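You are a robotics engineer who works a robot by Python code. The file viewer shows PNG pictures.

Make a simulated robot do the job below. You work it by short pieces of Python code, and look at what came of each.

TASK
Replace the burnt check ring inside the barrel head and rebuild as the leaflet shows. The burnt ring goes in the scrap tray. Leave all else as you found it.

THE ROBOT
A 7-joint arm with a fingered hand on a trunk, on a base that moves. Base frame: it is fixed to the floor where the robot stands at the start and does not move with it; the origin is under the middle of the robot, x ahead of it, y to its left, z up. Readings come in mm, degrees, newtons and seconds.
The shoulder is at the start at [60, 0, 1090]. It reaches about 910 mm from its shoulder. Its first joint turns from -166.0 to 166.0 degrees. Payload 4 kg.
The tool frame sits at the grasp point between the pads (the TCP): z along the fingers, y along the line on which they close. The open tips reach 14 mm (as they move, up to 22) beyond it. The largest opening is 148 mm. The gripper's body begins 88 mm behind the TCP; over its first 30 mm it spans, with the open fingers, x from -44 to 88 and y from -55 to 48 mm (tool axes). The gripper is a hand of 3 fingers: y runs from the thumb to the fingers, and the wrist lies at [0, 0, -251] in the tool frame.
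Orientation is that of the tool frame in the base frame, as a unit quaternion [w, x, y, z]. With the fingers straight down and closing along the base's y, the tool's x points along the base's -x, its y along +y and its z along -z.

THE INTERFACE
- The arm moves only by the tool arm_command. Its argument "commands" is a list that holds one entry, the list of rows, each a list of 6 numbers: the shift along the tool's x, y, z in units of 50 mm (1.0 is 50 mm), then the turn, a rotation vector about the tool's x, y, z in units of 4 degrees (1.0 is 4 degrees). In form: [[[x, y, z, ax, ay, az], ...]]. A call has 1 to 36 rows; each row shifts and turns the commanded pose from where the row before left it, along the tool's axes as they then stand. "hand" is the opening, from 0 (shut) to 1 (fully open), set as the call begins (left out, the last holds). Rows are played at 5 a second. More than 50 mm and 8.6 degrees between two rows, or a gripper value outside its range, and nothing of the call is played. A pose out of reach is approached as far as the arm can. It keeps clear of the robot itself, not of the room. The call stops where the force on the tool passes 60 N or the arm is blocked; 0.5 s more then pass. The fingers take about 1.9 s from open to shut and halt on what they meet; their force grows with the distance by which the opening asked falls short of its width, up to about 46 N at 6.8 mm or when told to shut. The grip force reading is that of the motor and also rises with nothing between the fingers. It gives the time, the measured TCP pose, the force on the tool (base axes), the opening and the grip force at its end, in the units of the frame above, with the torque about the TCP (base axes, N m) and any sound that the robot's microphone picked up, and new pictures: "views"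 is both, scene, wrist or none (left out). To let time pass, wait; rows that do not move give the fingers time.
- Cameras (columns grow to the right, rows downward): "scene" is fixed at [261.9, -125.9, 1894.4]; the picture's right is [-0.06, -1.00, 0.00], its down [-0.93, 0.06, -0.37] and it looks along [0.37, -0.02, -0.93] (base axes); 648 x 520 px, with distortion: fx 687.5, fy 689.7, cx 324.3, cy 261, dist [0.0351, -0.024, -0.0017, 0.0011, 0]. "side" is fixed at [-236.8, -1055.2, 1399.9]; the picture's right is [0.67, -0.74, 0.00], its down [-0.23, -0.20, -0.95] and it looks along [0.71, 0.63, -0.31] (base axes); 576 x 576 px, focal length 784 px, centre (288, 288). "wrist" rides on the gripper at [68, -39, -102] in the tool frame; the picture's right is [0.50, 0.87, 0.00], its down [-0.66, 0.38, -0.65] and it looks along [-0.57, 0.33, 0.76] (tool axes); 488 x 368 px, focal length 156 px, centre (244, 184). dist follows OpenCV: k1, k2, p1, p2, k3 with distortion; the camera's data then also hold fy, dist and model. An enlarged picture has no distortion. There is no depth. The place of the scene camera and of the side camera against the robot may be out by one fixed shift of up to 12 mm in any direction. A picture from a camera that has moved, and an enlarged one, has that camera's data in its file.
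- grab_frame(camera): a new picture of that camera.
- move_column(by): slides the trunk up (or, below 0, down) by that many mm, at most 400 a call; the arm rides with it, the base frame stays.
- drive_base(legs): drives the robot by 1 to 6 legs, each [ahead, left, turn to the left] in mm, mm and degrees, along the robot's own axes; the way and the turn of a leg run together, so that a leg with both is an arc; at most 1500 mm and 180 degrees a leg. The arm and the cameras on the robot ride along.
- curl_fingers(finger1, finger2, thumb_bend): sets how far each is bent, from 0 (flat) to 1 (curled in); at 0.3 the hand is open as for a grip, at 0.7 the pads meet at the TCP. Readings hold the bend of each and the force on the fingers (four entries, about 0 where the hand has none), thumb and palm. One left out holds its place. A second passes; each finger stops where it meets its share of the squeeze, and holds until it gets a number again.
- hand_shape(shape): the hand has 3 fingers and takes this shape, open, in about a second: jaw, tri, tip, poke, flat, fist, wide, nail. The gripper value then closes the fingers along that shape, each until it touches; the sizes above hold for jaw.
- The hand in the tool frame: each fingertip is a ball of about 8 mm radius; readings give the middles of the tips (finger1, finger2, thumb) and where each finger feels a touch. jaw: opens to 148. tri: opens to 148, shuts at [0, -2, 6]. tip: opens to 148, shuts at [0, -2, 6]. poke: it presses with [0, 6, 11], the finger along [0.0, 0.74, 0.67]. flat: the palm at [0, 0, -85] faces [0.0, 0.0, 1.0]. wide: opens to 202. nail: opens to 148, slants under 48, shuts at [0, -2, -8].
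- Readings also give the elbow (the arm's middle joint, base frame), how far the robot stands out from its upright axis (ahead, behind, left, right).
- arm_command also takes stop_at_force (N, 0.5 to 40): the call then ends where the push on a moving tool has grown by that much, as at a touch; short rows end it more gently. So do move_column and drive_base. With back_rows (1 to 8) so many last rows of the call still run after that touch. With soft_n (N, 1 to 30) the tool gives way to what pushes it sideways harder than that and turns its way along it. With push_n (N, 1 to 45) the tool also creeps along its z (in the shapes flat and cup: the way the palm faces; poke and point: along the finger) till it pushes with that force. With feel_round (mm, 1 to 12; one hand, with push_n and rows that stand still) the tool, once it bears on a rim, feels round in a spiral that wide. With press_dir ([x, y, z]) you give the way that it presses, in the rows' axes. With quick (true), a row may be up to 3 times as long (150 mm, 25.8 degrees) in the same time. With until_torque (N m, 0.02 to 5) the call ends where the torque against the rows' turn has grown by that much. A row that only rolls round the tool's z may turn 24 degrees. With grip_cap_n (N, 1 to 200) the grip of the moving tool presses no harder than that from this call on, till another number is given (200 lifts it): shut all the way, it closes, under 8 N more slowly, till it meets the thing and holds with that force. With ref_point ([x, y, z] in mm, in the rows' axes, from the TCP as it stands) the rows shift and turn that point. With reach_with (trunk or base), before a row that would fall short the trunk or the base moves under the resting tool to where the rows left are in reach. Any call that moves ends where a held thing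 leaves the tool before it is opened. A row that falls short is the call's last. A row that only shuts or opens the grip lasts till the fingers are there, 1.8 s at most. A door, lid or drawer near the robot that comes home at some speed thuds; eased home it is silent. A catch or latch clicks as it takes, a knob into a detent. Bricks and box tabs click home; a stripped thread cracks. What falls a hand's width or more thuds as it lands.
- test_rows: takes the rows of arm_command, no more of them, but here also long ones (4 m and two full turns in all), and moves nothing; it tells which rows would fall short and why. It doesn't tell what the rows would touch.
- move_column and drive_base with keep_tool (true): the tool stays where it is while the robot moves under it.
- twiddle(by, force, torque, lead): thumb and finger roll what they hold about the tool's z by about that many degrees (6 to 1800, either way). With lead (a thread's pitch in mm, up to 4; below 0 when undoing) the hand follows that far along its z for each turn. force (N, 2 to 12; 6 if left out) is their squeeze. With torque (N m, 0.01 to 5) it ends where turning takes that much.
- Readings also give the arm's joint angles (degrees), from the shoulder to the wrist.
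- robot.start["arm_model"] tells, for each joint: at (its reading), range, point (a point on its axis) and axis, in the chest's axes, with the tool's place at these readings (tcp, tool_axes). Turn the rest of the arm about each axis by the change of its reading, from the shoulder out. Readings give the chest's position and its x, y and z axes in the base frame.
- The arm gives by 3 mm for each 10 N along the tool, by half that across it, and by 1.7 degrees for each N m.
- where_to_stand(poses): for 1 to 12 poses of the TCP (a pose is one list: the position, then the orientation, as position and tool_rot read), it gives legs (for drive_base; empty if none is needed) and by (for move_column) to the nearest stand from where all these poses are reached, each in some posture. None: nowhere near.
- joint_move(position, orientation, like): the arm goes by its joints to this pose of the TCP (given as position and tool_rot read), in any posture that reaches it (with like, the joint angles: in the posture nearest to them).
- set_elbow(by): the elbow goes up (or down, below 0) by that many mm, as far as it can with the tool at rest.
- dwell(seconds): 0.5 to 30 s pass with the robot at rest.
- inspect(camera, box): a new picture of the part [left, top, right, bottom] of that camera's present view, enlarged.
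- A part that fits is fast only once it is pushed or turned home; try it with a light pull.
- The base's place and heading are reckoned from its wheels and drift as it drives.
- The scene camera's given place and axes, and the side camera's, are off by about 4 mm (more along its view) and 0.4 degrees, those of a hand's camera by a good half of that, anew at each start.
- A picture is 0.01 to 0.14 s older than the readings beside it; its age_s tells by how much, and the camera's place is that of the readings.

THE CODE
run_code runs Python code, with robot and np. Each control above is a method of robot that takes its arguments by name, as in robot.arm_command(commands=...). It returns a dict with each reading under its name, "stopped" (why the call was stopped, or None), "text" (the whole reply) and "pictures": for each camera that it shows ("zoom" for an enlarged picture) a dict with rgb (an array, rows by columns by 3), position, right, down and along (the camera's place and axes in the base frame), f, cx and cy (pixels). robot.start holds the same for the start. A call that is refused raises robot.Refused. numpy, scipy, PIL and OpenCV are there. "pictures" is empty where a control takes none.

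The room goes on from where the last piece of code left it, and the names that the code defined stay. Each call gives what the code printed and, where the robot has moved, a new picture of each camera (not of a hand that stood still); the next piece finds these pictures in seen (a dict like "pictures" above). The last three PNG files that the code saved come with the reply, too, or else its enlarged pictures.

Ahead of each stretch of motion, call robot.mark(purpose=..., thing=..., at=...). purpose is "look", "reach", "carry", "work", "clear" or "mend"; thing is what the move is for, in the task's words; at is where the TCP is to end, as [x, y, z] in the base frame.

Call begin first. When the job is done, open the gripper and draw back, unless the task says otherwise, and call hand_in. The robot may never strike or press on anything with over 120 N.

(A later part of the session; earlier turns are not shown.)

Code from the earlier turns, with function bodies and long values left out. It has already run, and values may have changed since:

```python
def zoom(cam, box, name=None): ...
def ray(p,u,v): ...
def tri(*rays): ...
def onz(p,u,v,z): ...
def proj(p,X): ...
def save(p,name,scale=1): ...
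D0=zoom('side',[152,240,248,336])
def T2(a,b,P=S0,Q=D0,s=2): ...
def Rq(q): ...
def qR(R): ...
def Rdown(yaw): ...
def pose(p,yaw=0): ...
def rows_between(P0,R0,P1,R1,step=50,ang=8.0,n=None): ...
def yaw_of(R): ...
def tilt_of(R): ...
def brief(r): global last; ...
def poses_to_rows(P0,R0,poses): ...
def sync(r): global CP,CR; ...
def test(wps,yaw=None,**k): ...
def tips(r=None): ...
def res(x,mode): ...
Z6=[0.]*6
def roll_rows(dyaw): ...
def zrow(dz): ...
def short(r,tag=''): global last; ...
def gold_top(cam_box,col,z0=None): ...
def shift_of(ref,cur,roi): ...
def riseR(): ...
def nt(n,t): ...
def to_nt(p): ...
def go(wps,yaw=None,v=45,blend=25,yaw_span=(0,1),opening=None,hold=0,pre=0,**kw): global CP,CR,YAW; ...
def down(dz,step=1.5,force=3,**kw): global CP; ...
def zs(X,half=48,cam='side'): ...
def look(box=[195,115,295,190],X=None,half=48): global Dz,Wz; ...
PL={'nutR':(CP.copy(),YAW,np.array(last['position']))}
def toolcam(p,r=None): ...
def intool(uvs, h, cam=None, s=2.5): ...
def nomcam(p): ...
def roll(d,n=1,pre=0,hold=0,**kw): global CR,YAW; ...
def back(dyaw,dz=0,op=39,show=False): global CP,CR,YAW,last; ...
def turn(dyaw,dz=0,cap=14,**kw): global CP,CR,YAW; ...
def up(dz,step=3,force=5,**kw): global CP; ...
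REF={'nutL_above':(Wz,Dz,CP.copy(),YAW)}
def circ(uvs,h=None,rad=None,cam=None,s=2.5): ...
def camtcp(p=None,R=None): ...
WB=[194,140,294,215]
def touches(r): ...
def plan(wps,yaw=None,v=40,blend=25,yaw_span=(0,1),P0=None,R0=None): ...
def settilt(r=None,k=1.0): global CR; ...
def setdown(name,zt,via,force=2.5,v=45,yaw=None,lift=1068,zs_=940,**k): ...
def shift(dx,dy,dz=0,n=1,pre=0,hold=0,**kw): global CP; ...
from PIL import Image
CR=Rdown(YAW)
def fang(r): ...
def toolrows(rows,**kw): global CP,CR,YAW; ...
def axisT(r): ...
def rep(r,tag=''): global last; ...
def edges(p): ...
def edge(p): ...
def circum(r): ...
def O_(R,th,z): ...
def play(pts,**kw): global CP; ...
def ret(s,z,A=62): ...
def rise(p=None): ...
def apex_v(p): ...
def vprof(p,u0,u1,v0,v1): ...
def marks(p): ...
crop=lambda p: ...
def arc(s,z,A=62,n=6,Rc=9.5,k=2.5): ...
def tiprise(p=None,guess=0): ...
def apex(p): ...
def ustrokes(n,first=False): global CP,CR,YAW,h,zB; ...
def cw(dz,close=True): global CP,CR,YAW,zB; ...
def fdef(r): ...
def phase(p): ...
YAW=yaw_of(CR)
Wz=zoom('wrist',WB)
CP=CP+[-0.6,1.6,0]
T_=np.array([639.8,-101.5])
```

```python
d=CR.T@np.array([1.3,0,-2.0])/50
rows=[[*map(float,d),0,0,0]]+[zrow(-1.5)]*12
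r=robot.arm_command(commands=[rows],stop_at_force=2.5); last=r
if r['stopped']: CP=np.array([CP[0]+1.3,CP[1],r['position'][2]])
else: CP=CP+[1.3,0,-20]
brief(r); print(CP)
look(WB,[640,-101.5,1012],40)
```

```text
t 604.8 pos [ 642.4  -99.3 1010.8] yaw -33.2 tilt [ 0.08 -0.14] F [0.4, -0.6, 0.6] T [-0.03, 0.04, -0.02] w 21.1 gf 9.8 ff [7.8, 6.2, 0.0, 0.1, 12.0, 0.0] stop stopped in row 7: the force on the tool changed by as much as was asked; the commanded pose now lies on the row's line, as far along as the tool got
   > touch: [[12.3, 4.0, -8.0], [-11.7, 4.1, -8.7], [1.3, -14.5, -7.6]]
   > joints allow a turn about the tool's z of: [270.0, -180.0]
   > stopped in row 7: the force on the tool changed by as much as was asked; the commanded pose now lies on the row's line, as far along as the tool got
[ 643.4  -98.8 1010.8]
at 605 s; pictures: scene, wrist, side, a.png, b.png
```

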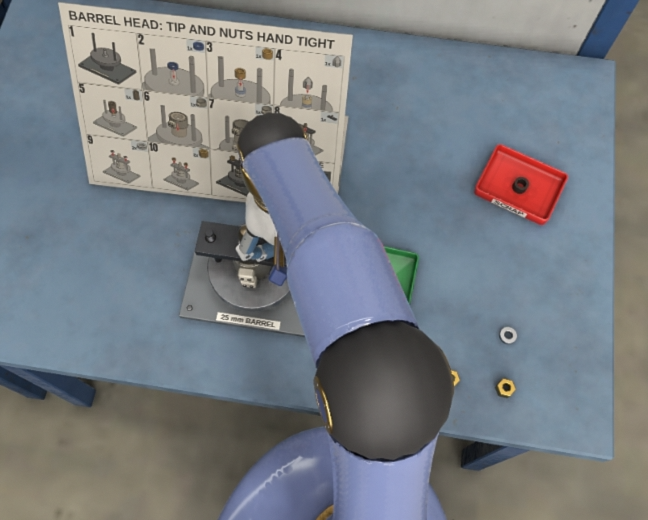

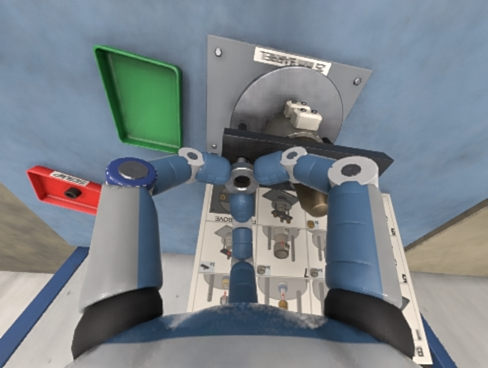

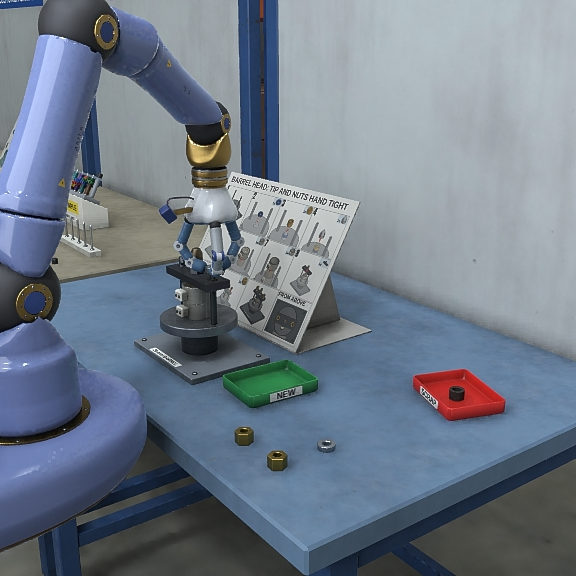

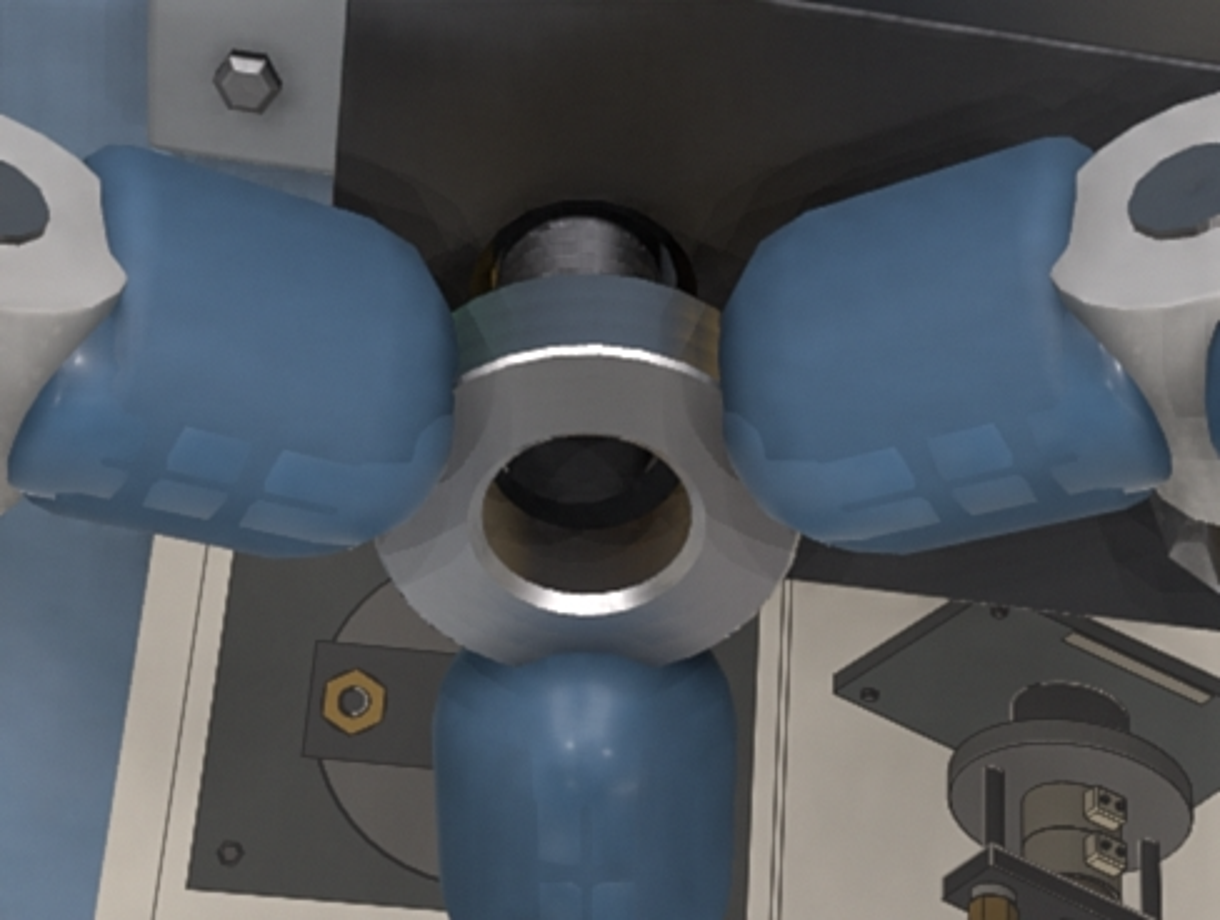

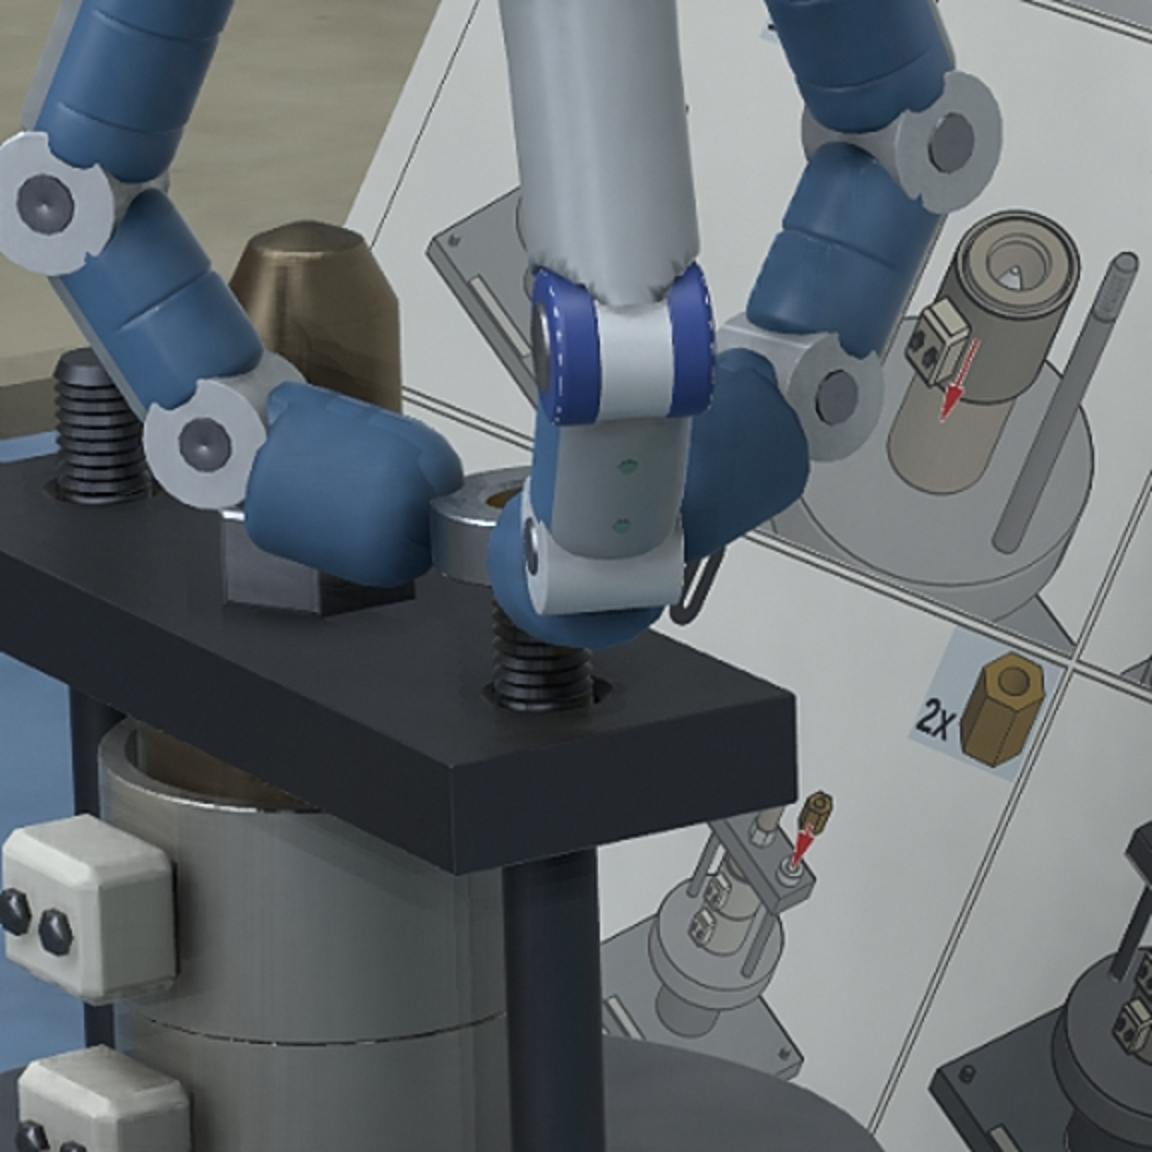

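```python
d=CR.T@np.array([0.4,-0.6,-0.3])/50
rows=[[*map(float,d),0,0,0]]+[zrow(-1.4)]*10
r=robot.arm_command(commands=[rows],stop_at_force=3.5); last=r
if r['stopped']: CP=np.array([CP[0]+0.4,CP[1]-0.6,r['position'][2]])
else: CP=CP+[0.4,-0.6,-14.3]
brief(r); print(CP)
look(WB,[640,-101.5,1012],40)
```

```text
t 606.0 pos [ 642.9 -100.4 1011. ] yaw -33.2 tilt [ 0.08 -0.14] F [0.1, 0.8, 1.1] T [0.0, 0.02, 0.0] w 21.2 gf 9.7 ff [8.0, 6.2, 0.0, 0.0, 11.2, 0.0] stop stopped in row 3: the force on the tool changed by as much as was asked; the commanded pose now lies on the row's line, as far along as the tool got
   > touch: [[11.8, 3.1, -6.0], [-10.6, 3.6, -9.7], [-0.2, -14.0, -7.4]]
   > joints allow a turn about the tool's z of: [270.0, -180.0]
   > stopped in row 3: the force on the tool changed by as much as was asked; the commanded pose now lies on the row's line, as far along as the tool got
[ 643.8  -99.4 1011. ]
at 606 s; pictures: scene, wrist, side, a.png, b.png
```

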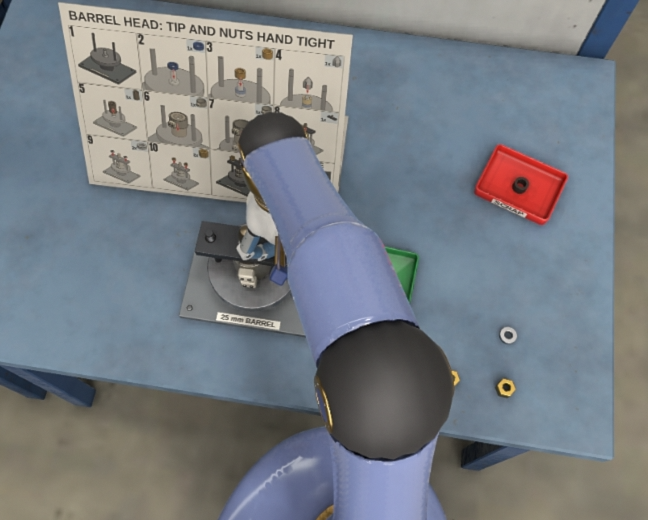

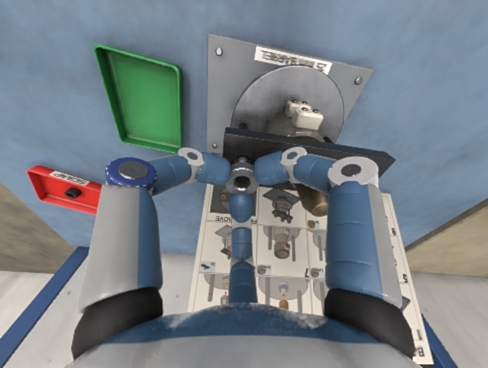

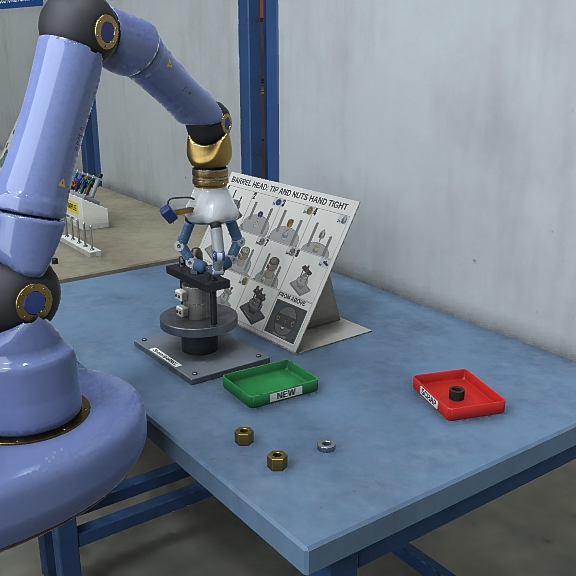

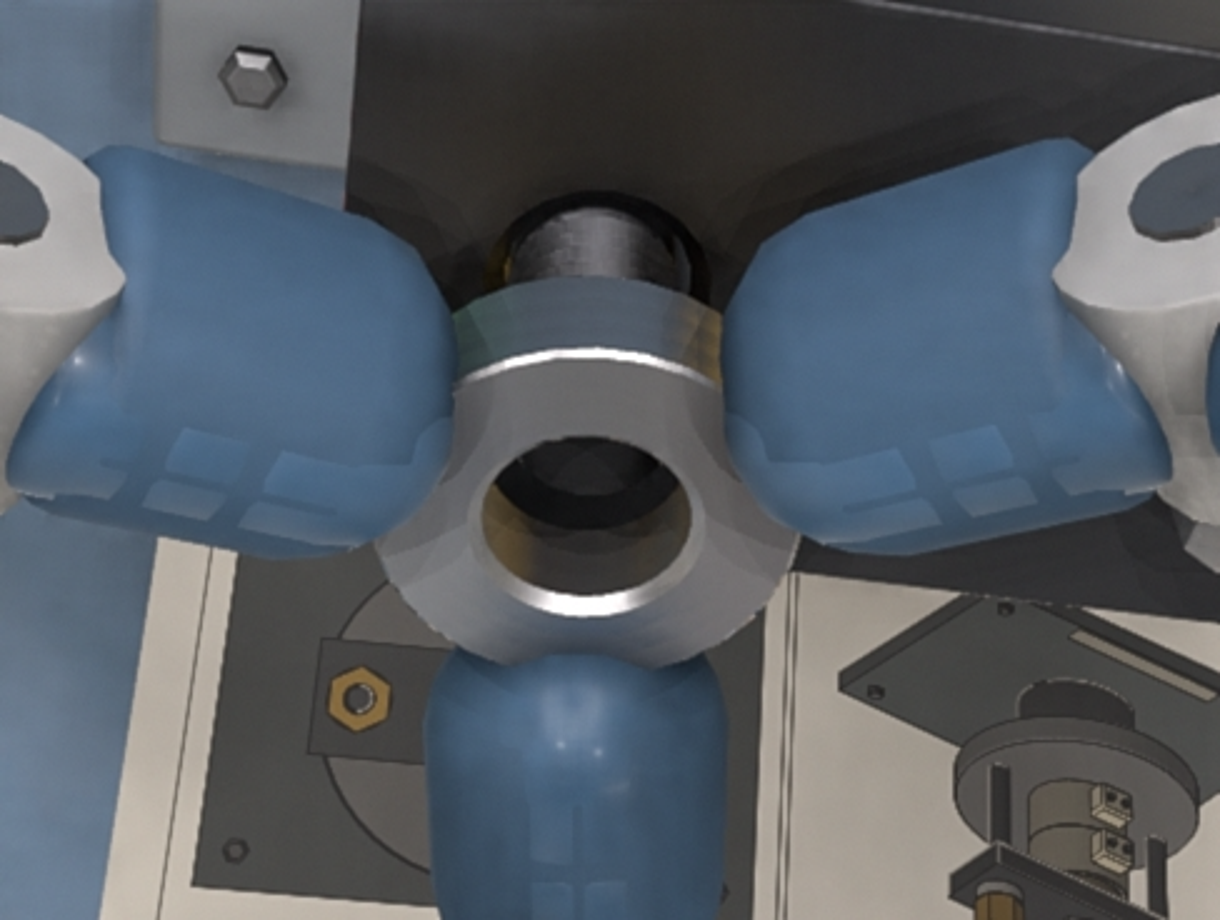

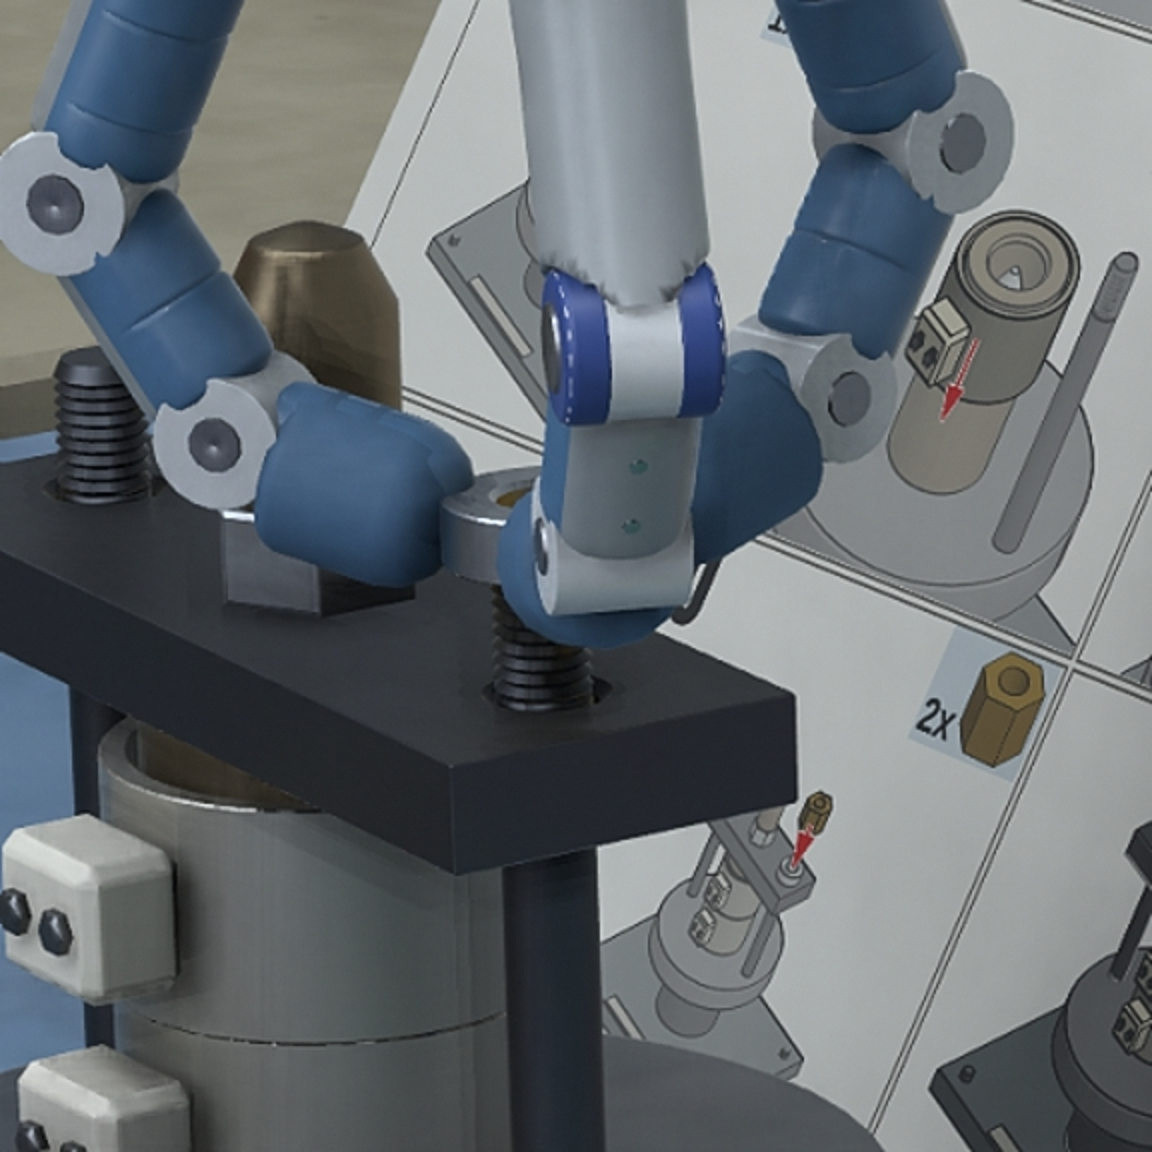

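```python
p=zoom('wrist',[204,150,284,210])
a=p['rgb'].astype(float)/255
b=(np.clip(a*1.6,0,1)**0.6*255).astype(np.uint8)
im=Image.fromarray(b).resize((int(488*2.5),int(368*2.5)),Image.BICUBIC); im.save('a.png')
TC=nomcam(p); print(p['f'],p['cx'],p['cy'],p['rgb'].shape)
Dz=zs([642,-100,1012],24); save(Dz,'b.png',2)
```

```text
953.5 244.0 208.4 (368, 488, 3)
at 606 s; pictures: a.png, b.png
```

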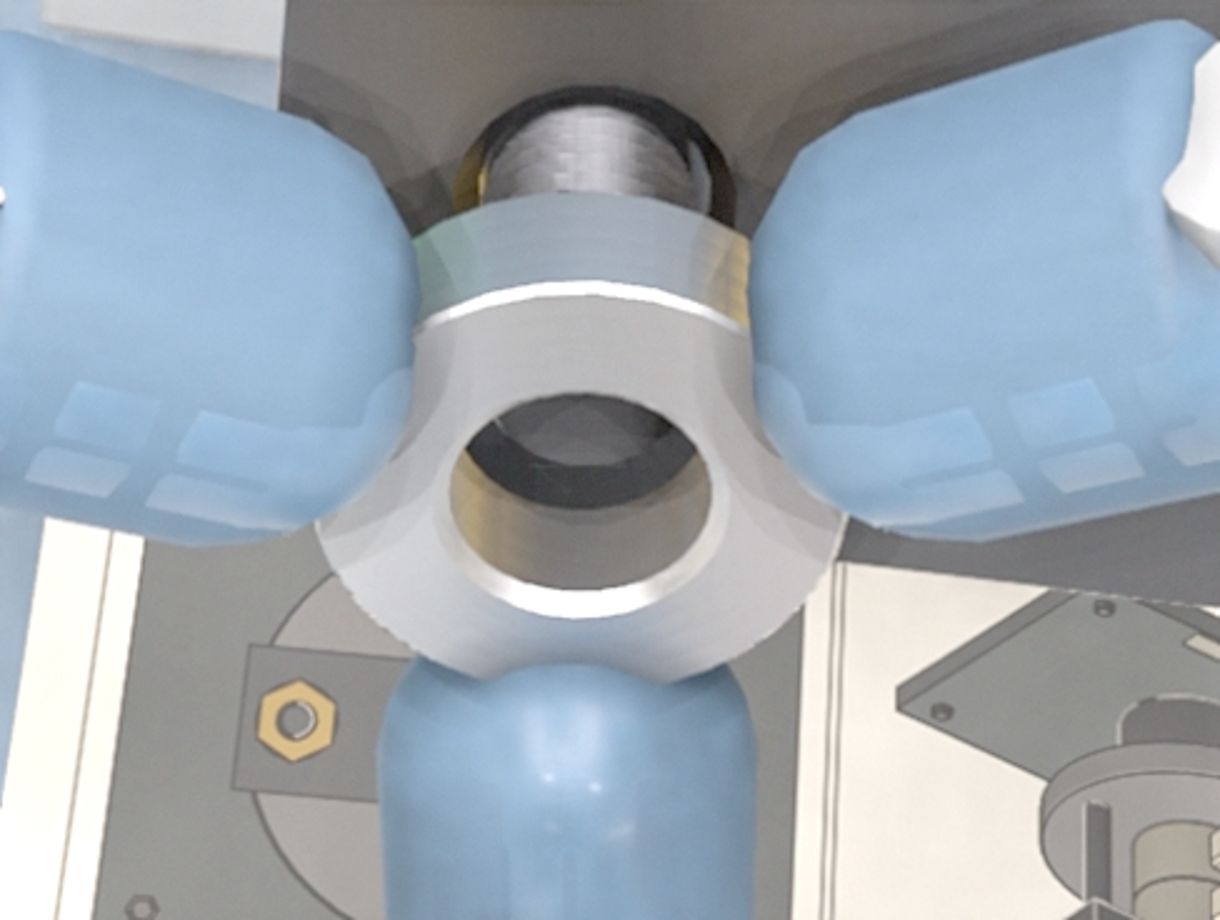

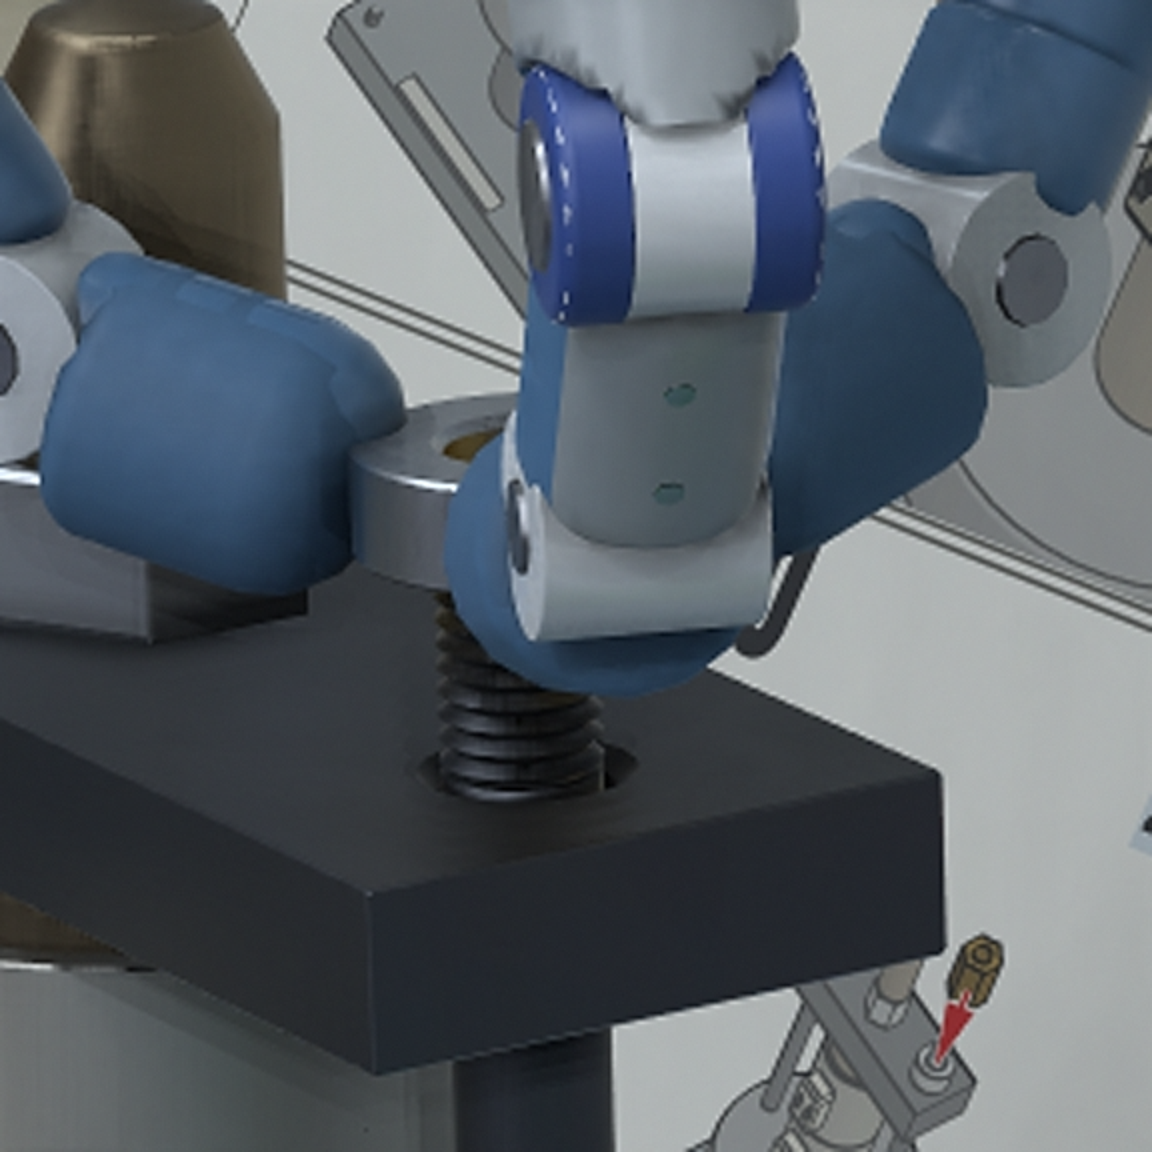

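```python
d=CR.T@np.array([-1.4,0.4,0])/50
rows=[[*map(float,d),0,0,0],Z6]+[zrow(-1.4)]*10
r=robot.arm_command(commands=[rows],stop_at_force=3.5); last=r
if r['stopped']: CP=np.array([CP[0]-1.4,CP[1]+0.4,r['position'][2]])
else: CP=CP+[-1.4,0.4,-14]
brief(r); print(CP)
look(WB,[640,-101.5,1012],40)
```

```text
t 608.7 pos [ 642.2 -101.3  996.3] yaw -33.1 tilt [ 0.08 -0.14] F [-1.6, -0.5, 0.8] T [0.0, -0.03, 0.03] w 21.2 gf 9.9 ff [8.0, 5.4, 0.0, 0.0, 11.1, 0.0] stop None
   > touch: [[12.1, 2.6, -8.2], [-10.5, 4.2, -9.0], [1.1, -13.6, -6.7]]
   > joints allow a turn about the tool's z of: [270.0, -180.0]
[642.4 -99.  997. ]
at 609 s; pictures: scene, wrist, side, a.png, b.png
```

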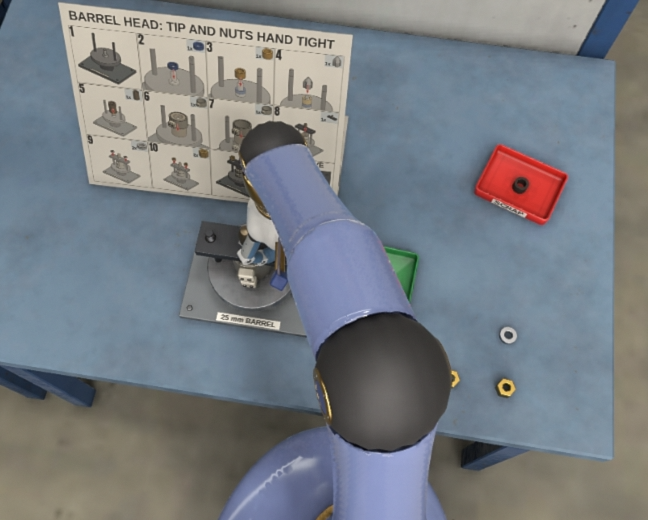

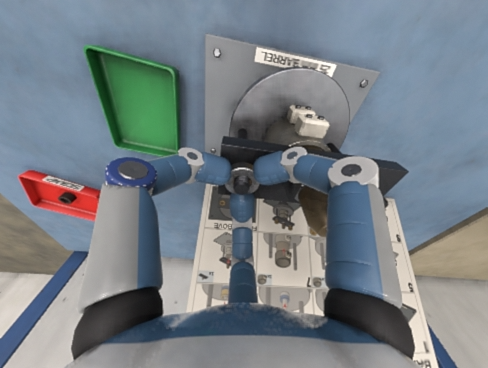

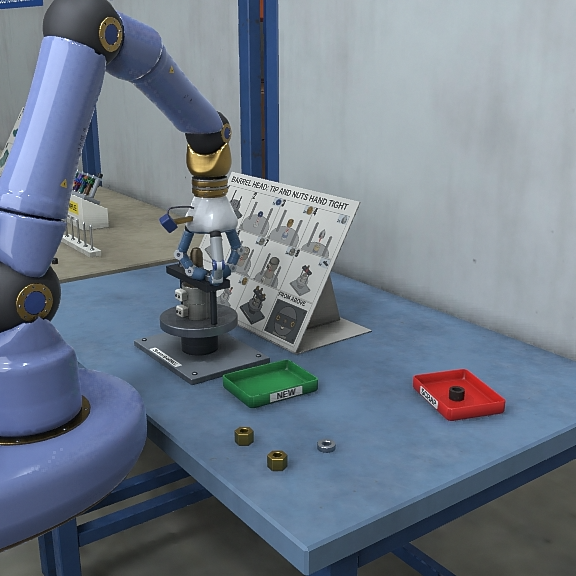

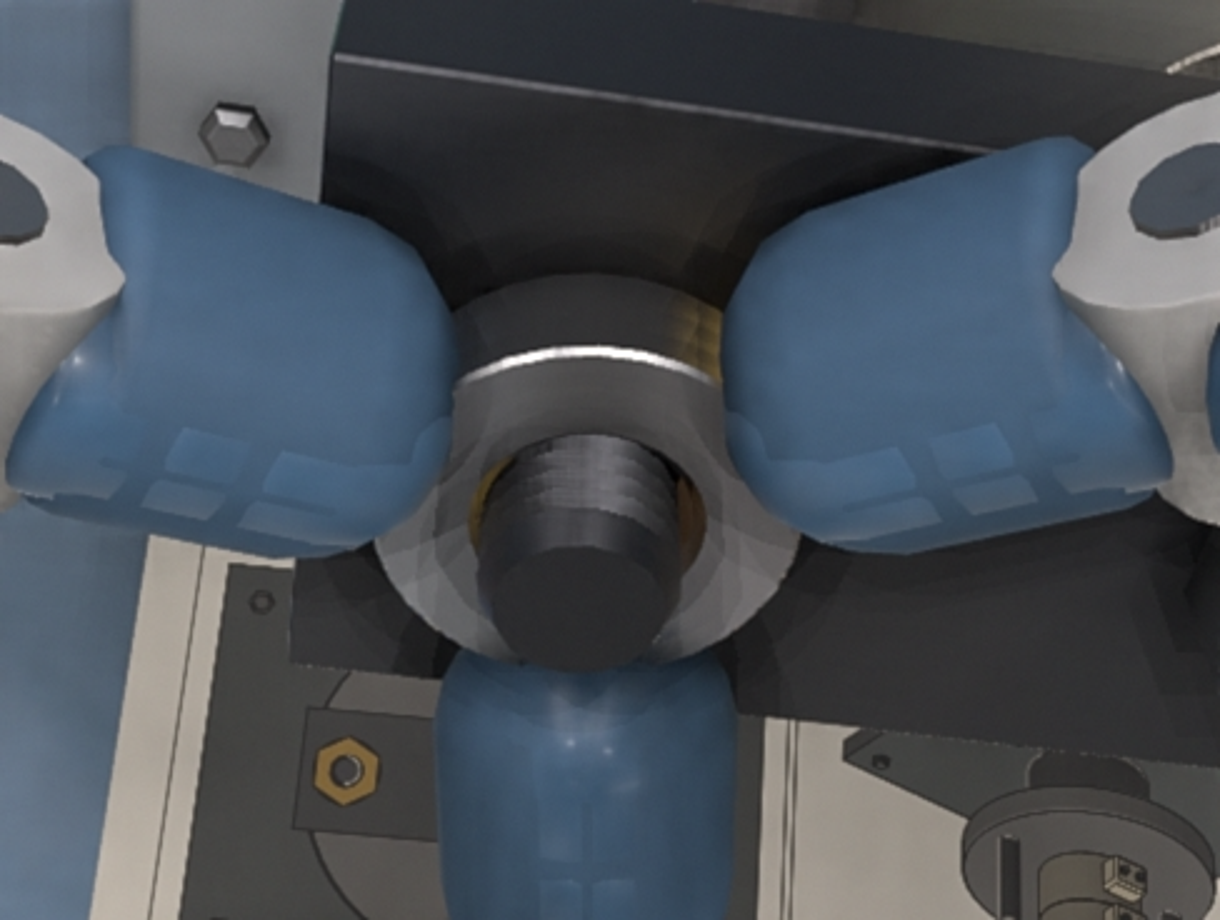

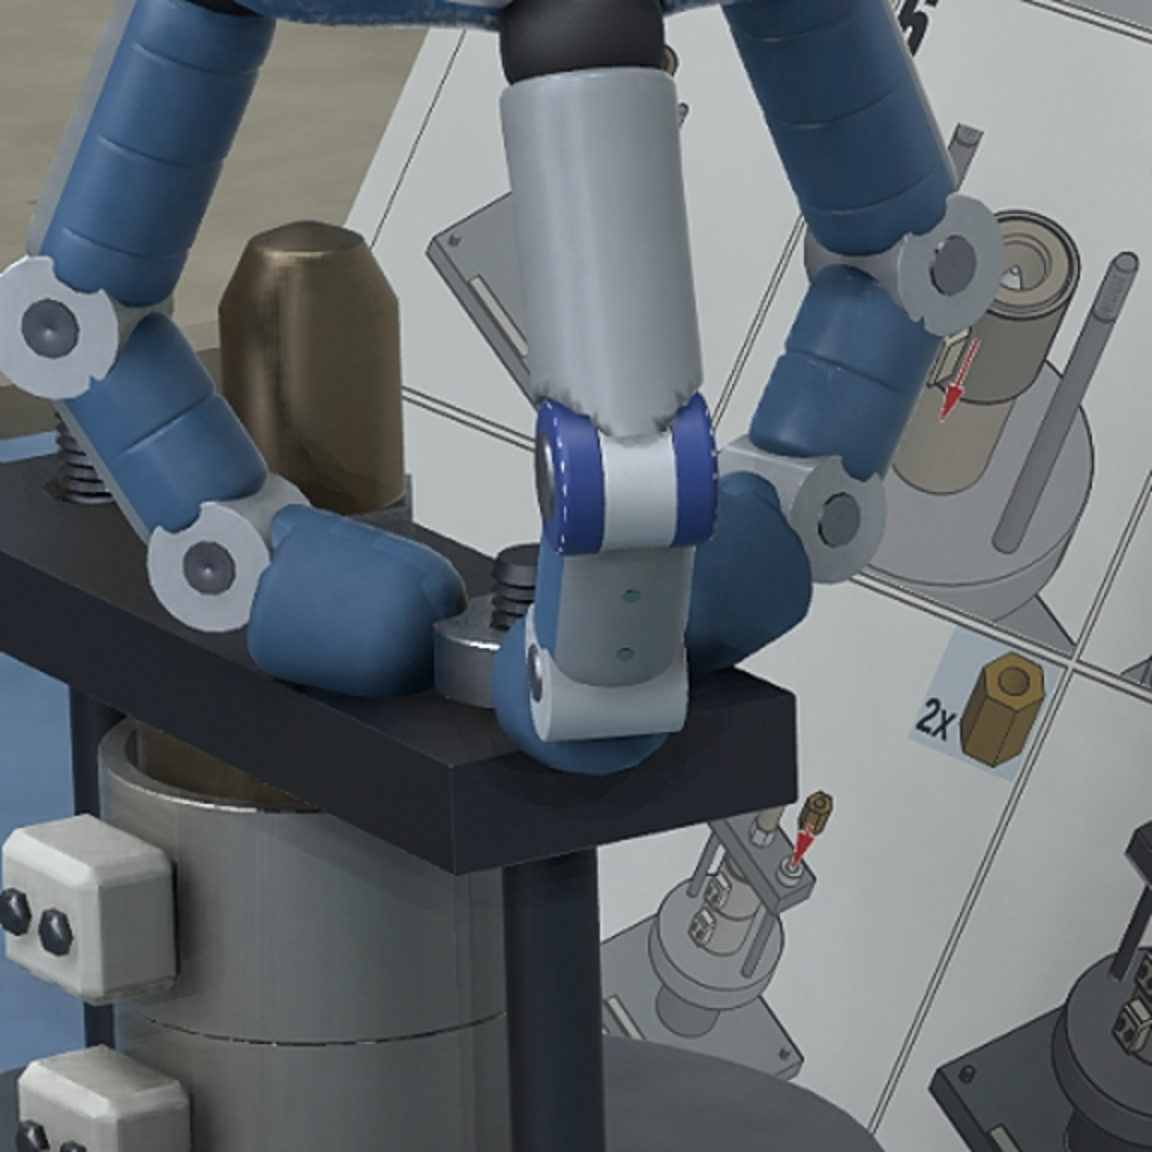

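```python
robot.mark(purpose='clear',thing='right washer',at=[642,-100,1045])
r=robot.arm_command(commands=[[Z6,Z6]],hand=36/148); short(r,'open'); print(r['fingertips'])
assert r['opening']>29 if 'opening' in r else True
CP=CP+[-0.3,-1.0,0]
B=PL['washL'][0][:2].copy()
r=up(9,step=3,force=4)
assert not r['stopped']
robot.mark(purpose='reach',thing='left washer',at=[*B,840])
r=go([[*CP[:2],1055],[615,-200,1045],[*B,930],[*B,858]],-72.6,v=42,blend=25,yaw_span=(0.25,0.8),opening=38,hold=1); last=r
print(r['fingertips'])
look(WB,X=[*B,850],half=40); TC=nomcam(Wz)
D6=zoom('side',[152,240,248,336]); Image.fromarray(np.hstack([D0['rgb'],D6['rgb']])).resize((1728,864)).save('c.png')
```

```text
open t 610.1 [ 642.2 -101.3  996.5] yaw -33.2 F [0.7, 0.0, -0.4] T [0.01, 0.01, 0.01] w 35.1 gf 0.1 ff [0.1, 0.1, 0.0, 0.0, 0.1, 0.0]  
[[20.7, 13.7, -8.6], [-22.2, 12.2, -8.5], [-0.2, -25.7, -7.5]]
t 611.1 pos [ 642.8  -98.  1005.4] yaw -33.1 tilt [ 0.04 -0.25] F [-0.7, 0.8, 0.5] T [0.0, -0.01, 0.0] w 35.1 gf 0.1 ff [0.0, 0.1, 0.0, 0.1, 0.1, 0.0] stop None
   > joints allow a turn about the tool's z of: [270.0, -180.0]
t 614.8 pos [ 536.7 -436.8  856.8] yaw -72.8 tilt [ 0.25 -0.04] F [0.8, 0.7, -0.2] T [-0.03, 0.04, 0.0] w 37.5 gf 0.0 ff [0.0, 0.0, 0.1, 0.1, 0.0, 0.0] stop None
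   > joints allow a turn about the tool's z of: [280.0, -170.0]
   meas-cmd [-1.6  0.2 -1.2] joints [25.2, 29.9, -4.0, 118.8, 4.0, 31.3, -60.7]
[[23.1, 12.7, -7.5], [-22.0, 12.7, -7.3], [-0.3, -27.9, -8.1]]
at 615 s; pictures: scene, wrist, side, a.png, b.png, c.png
```

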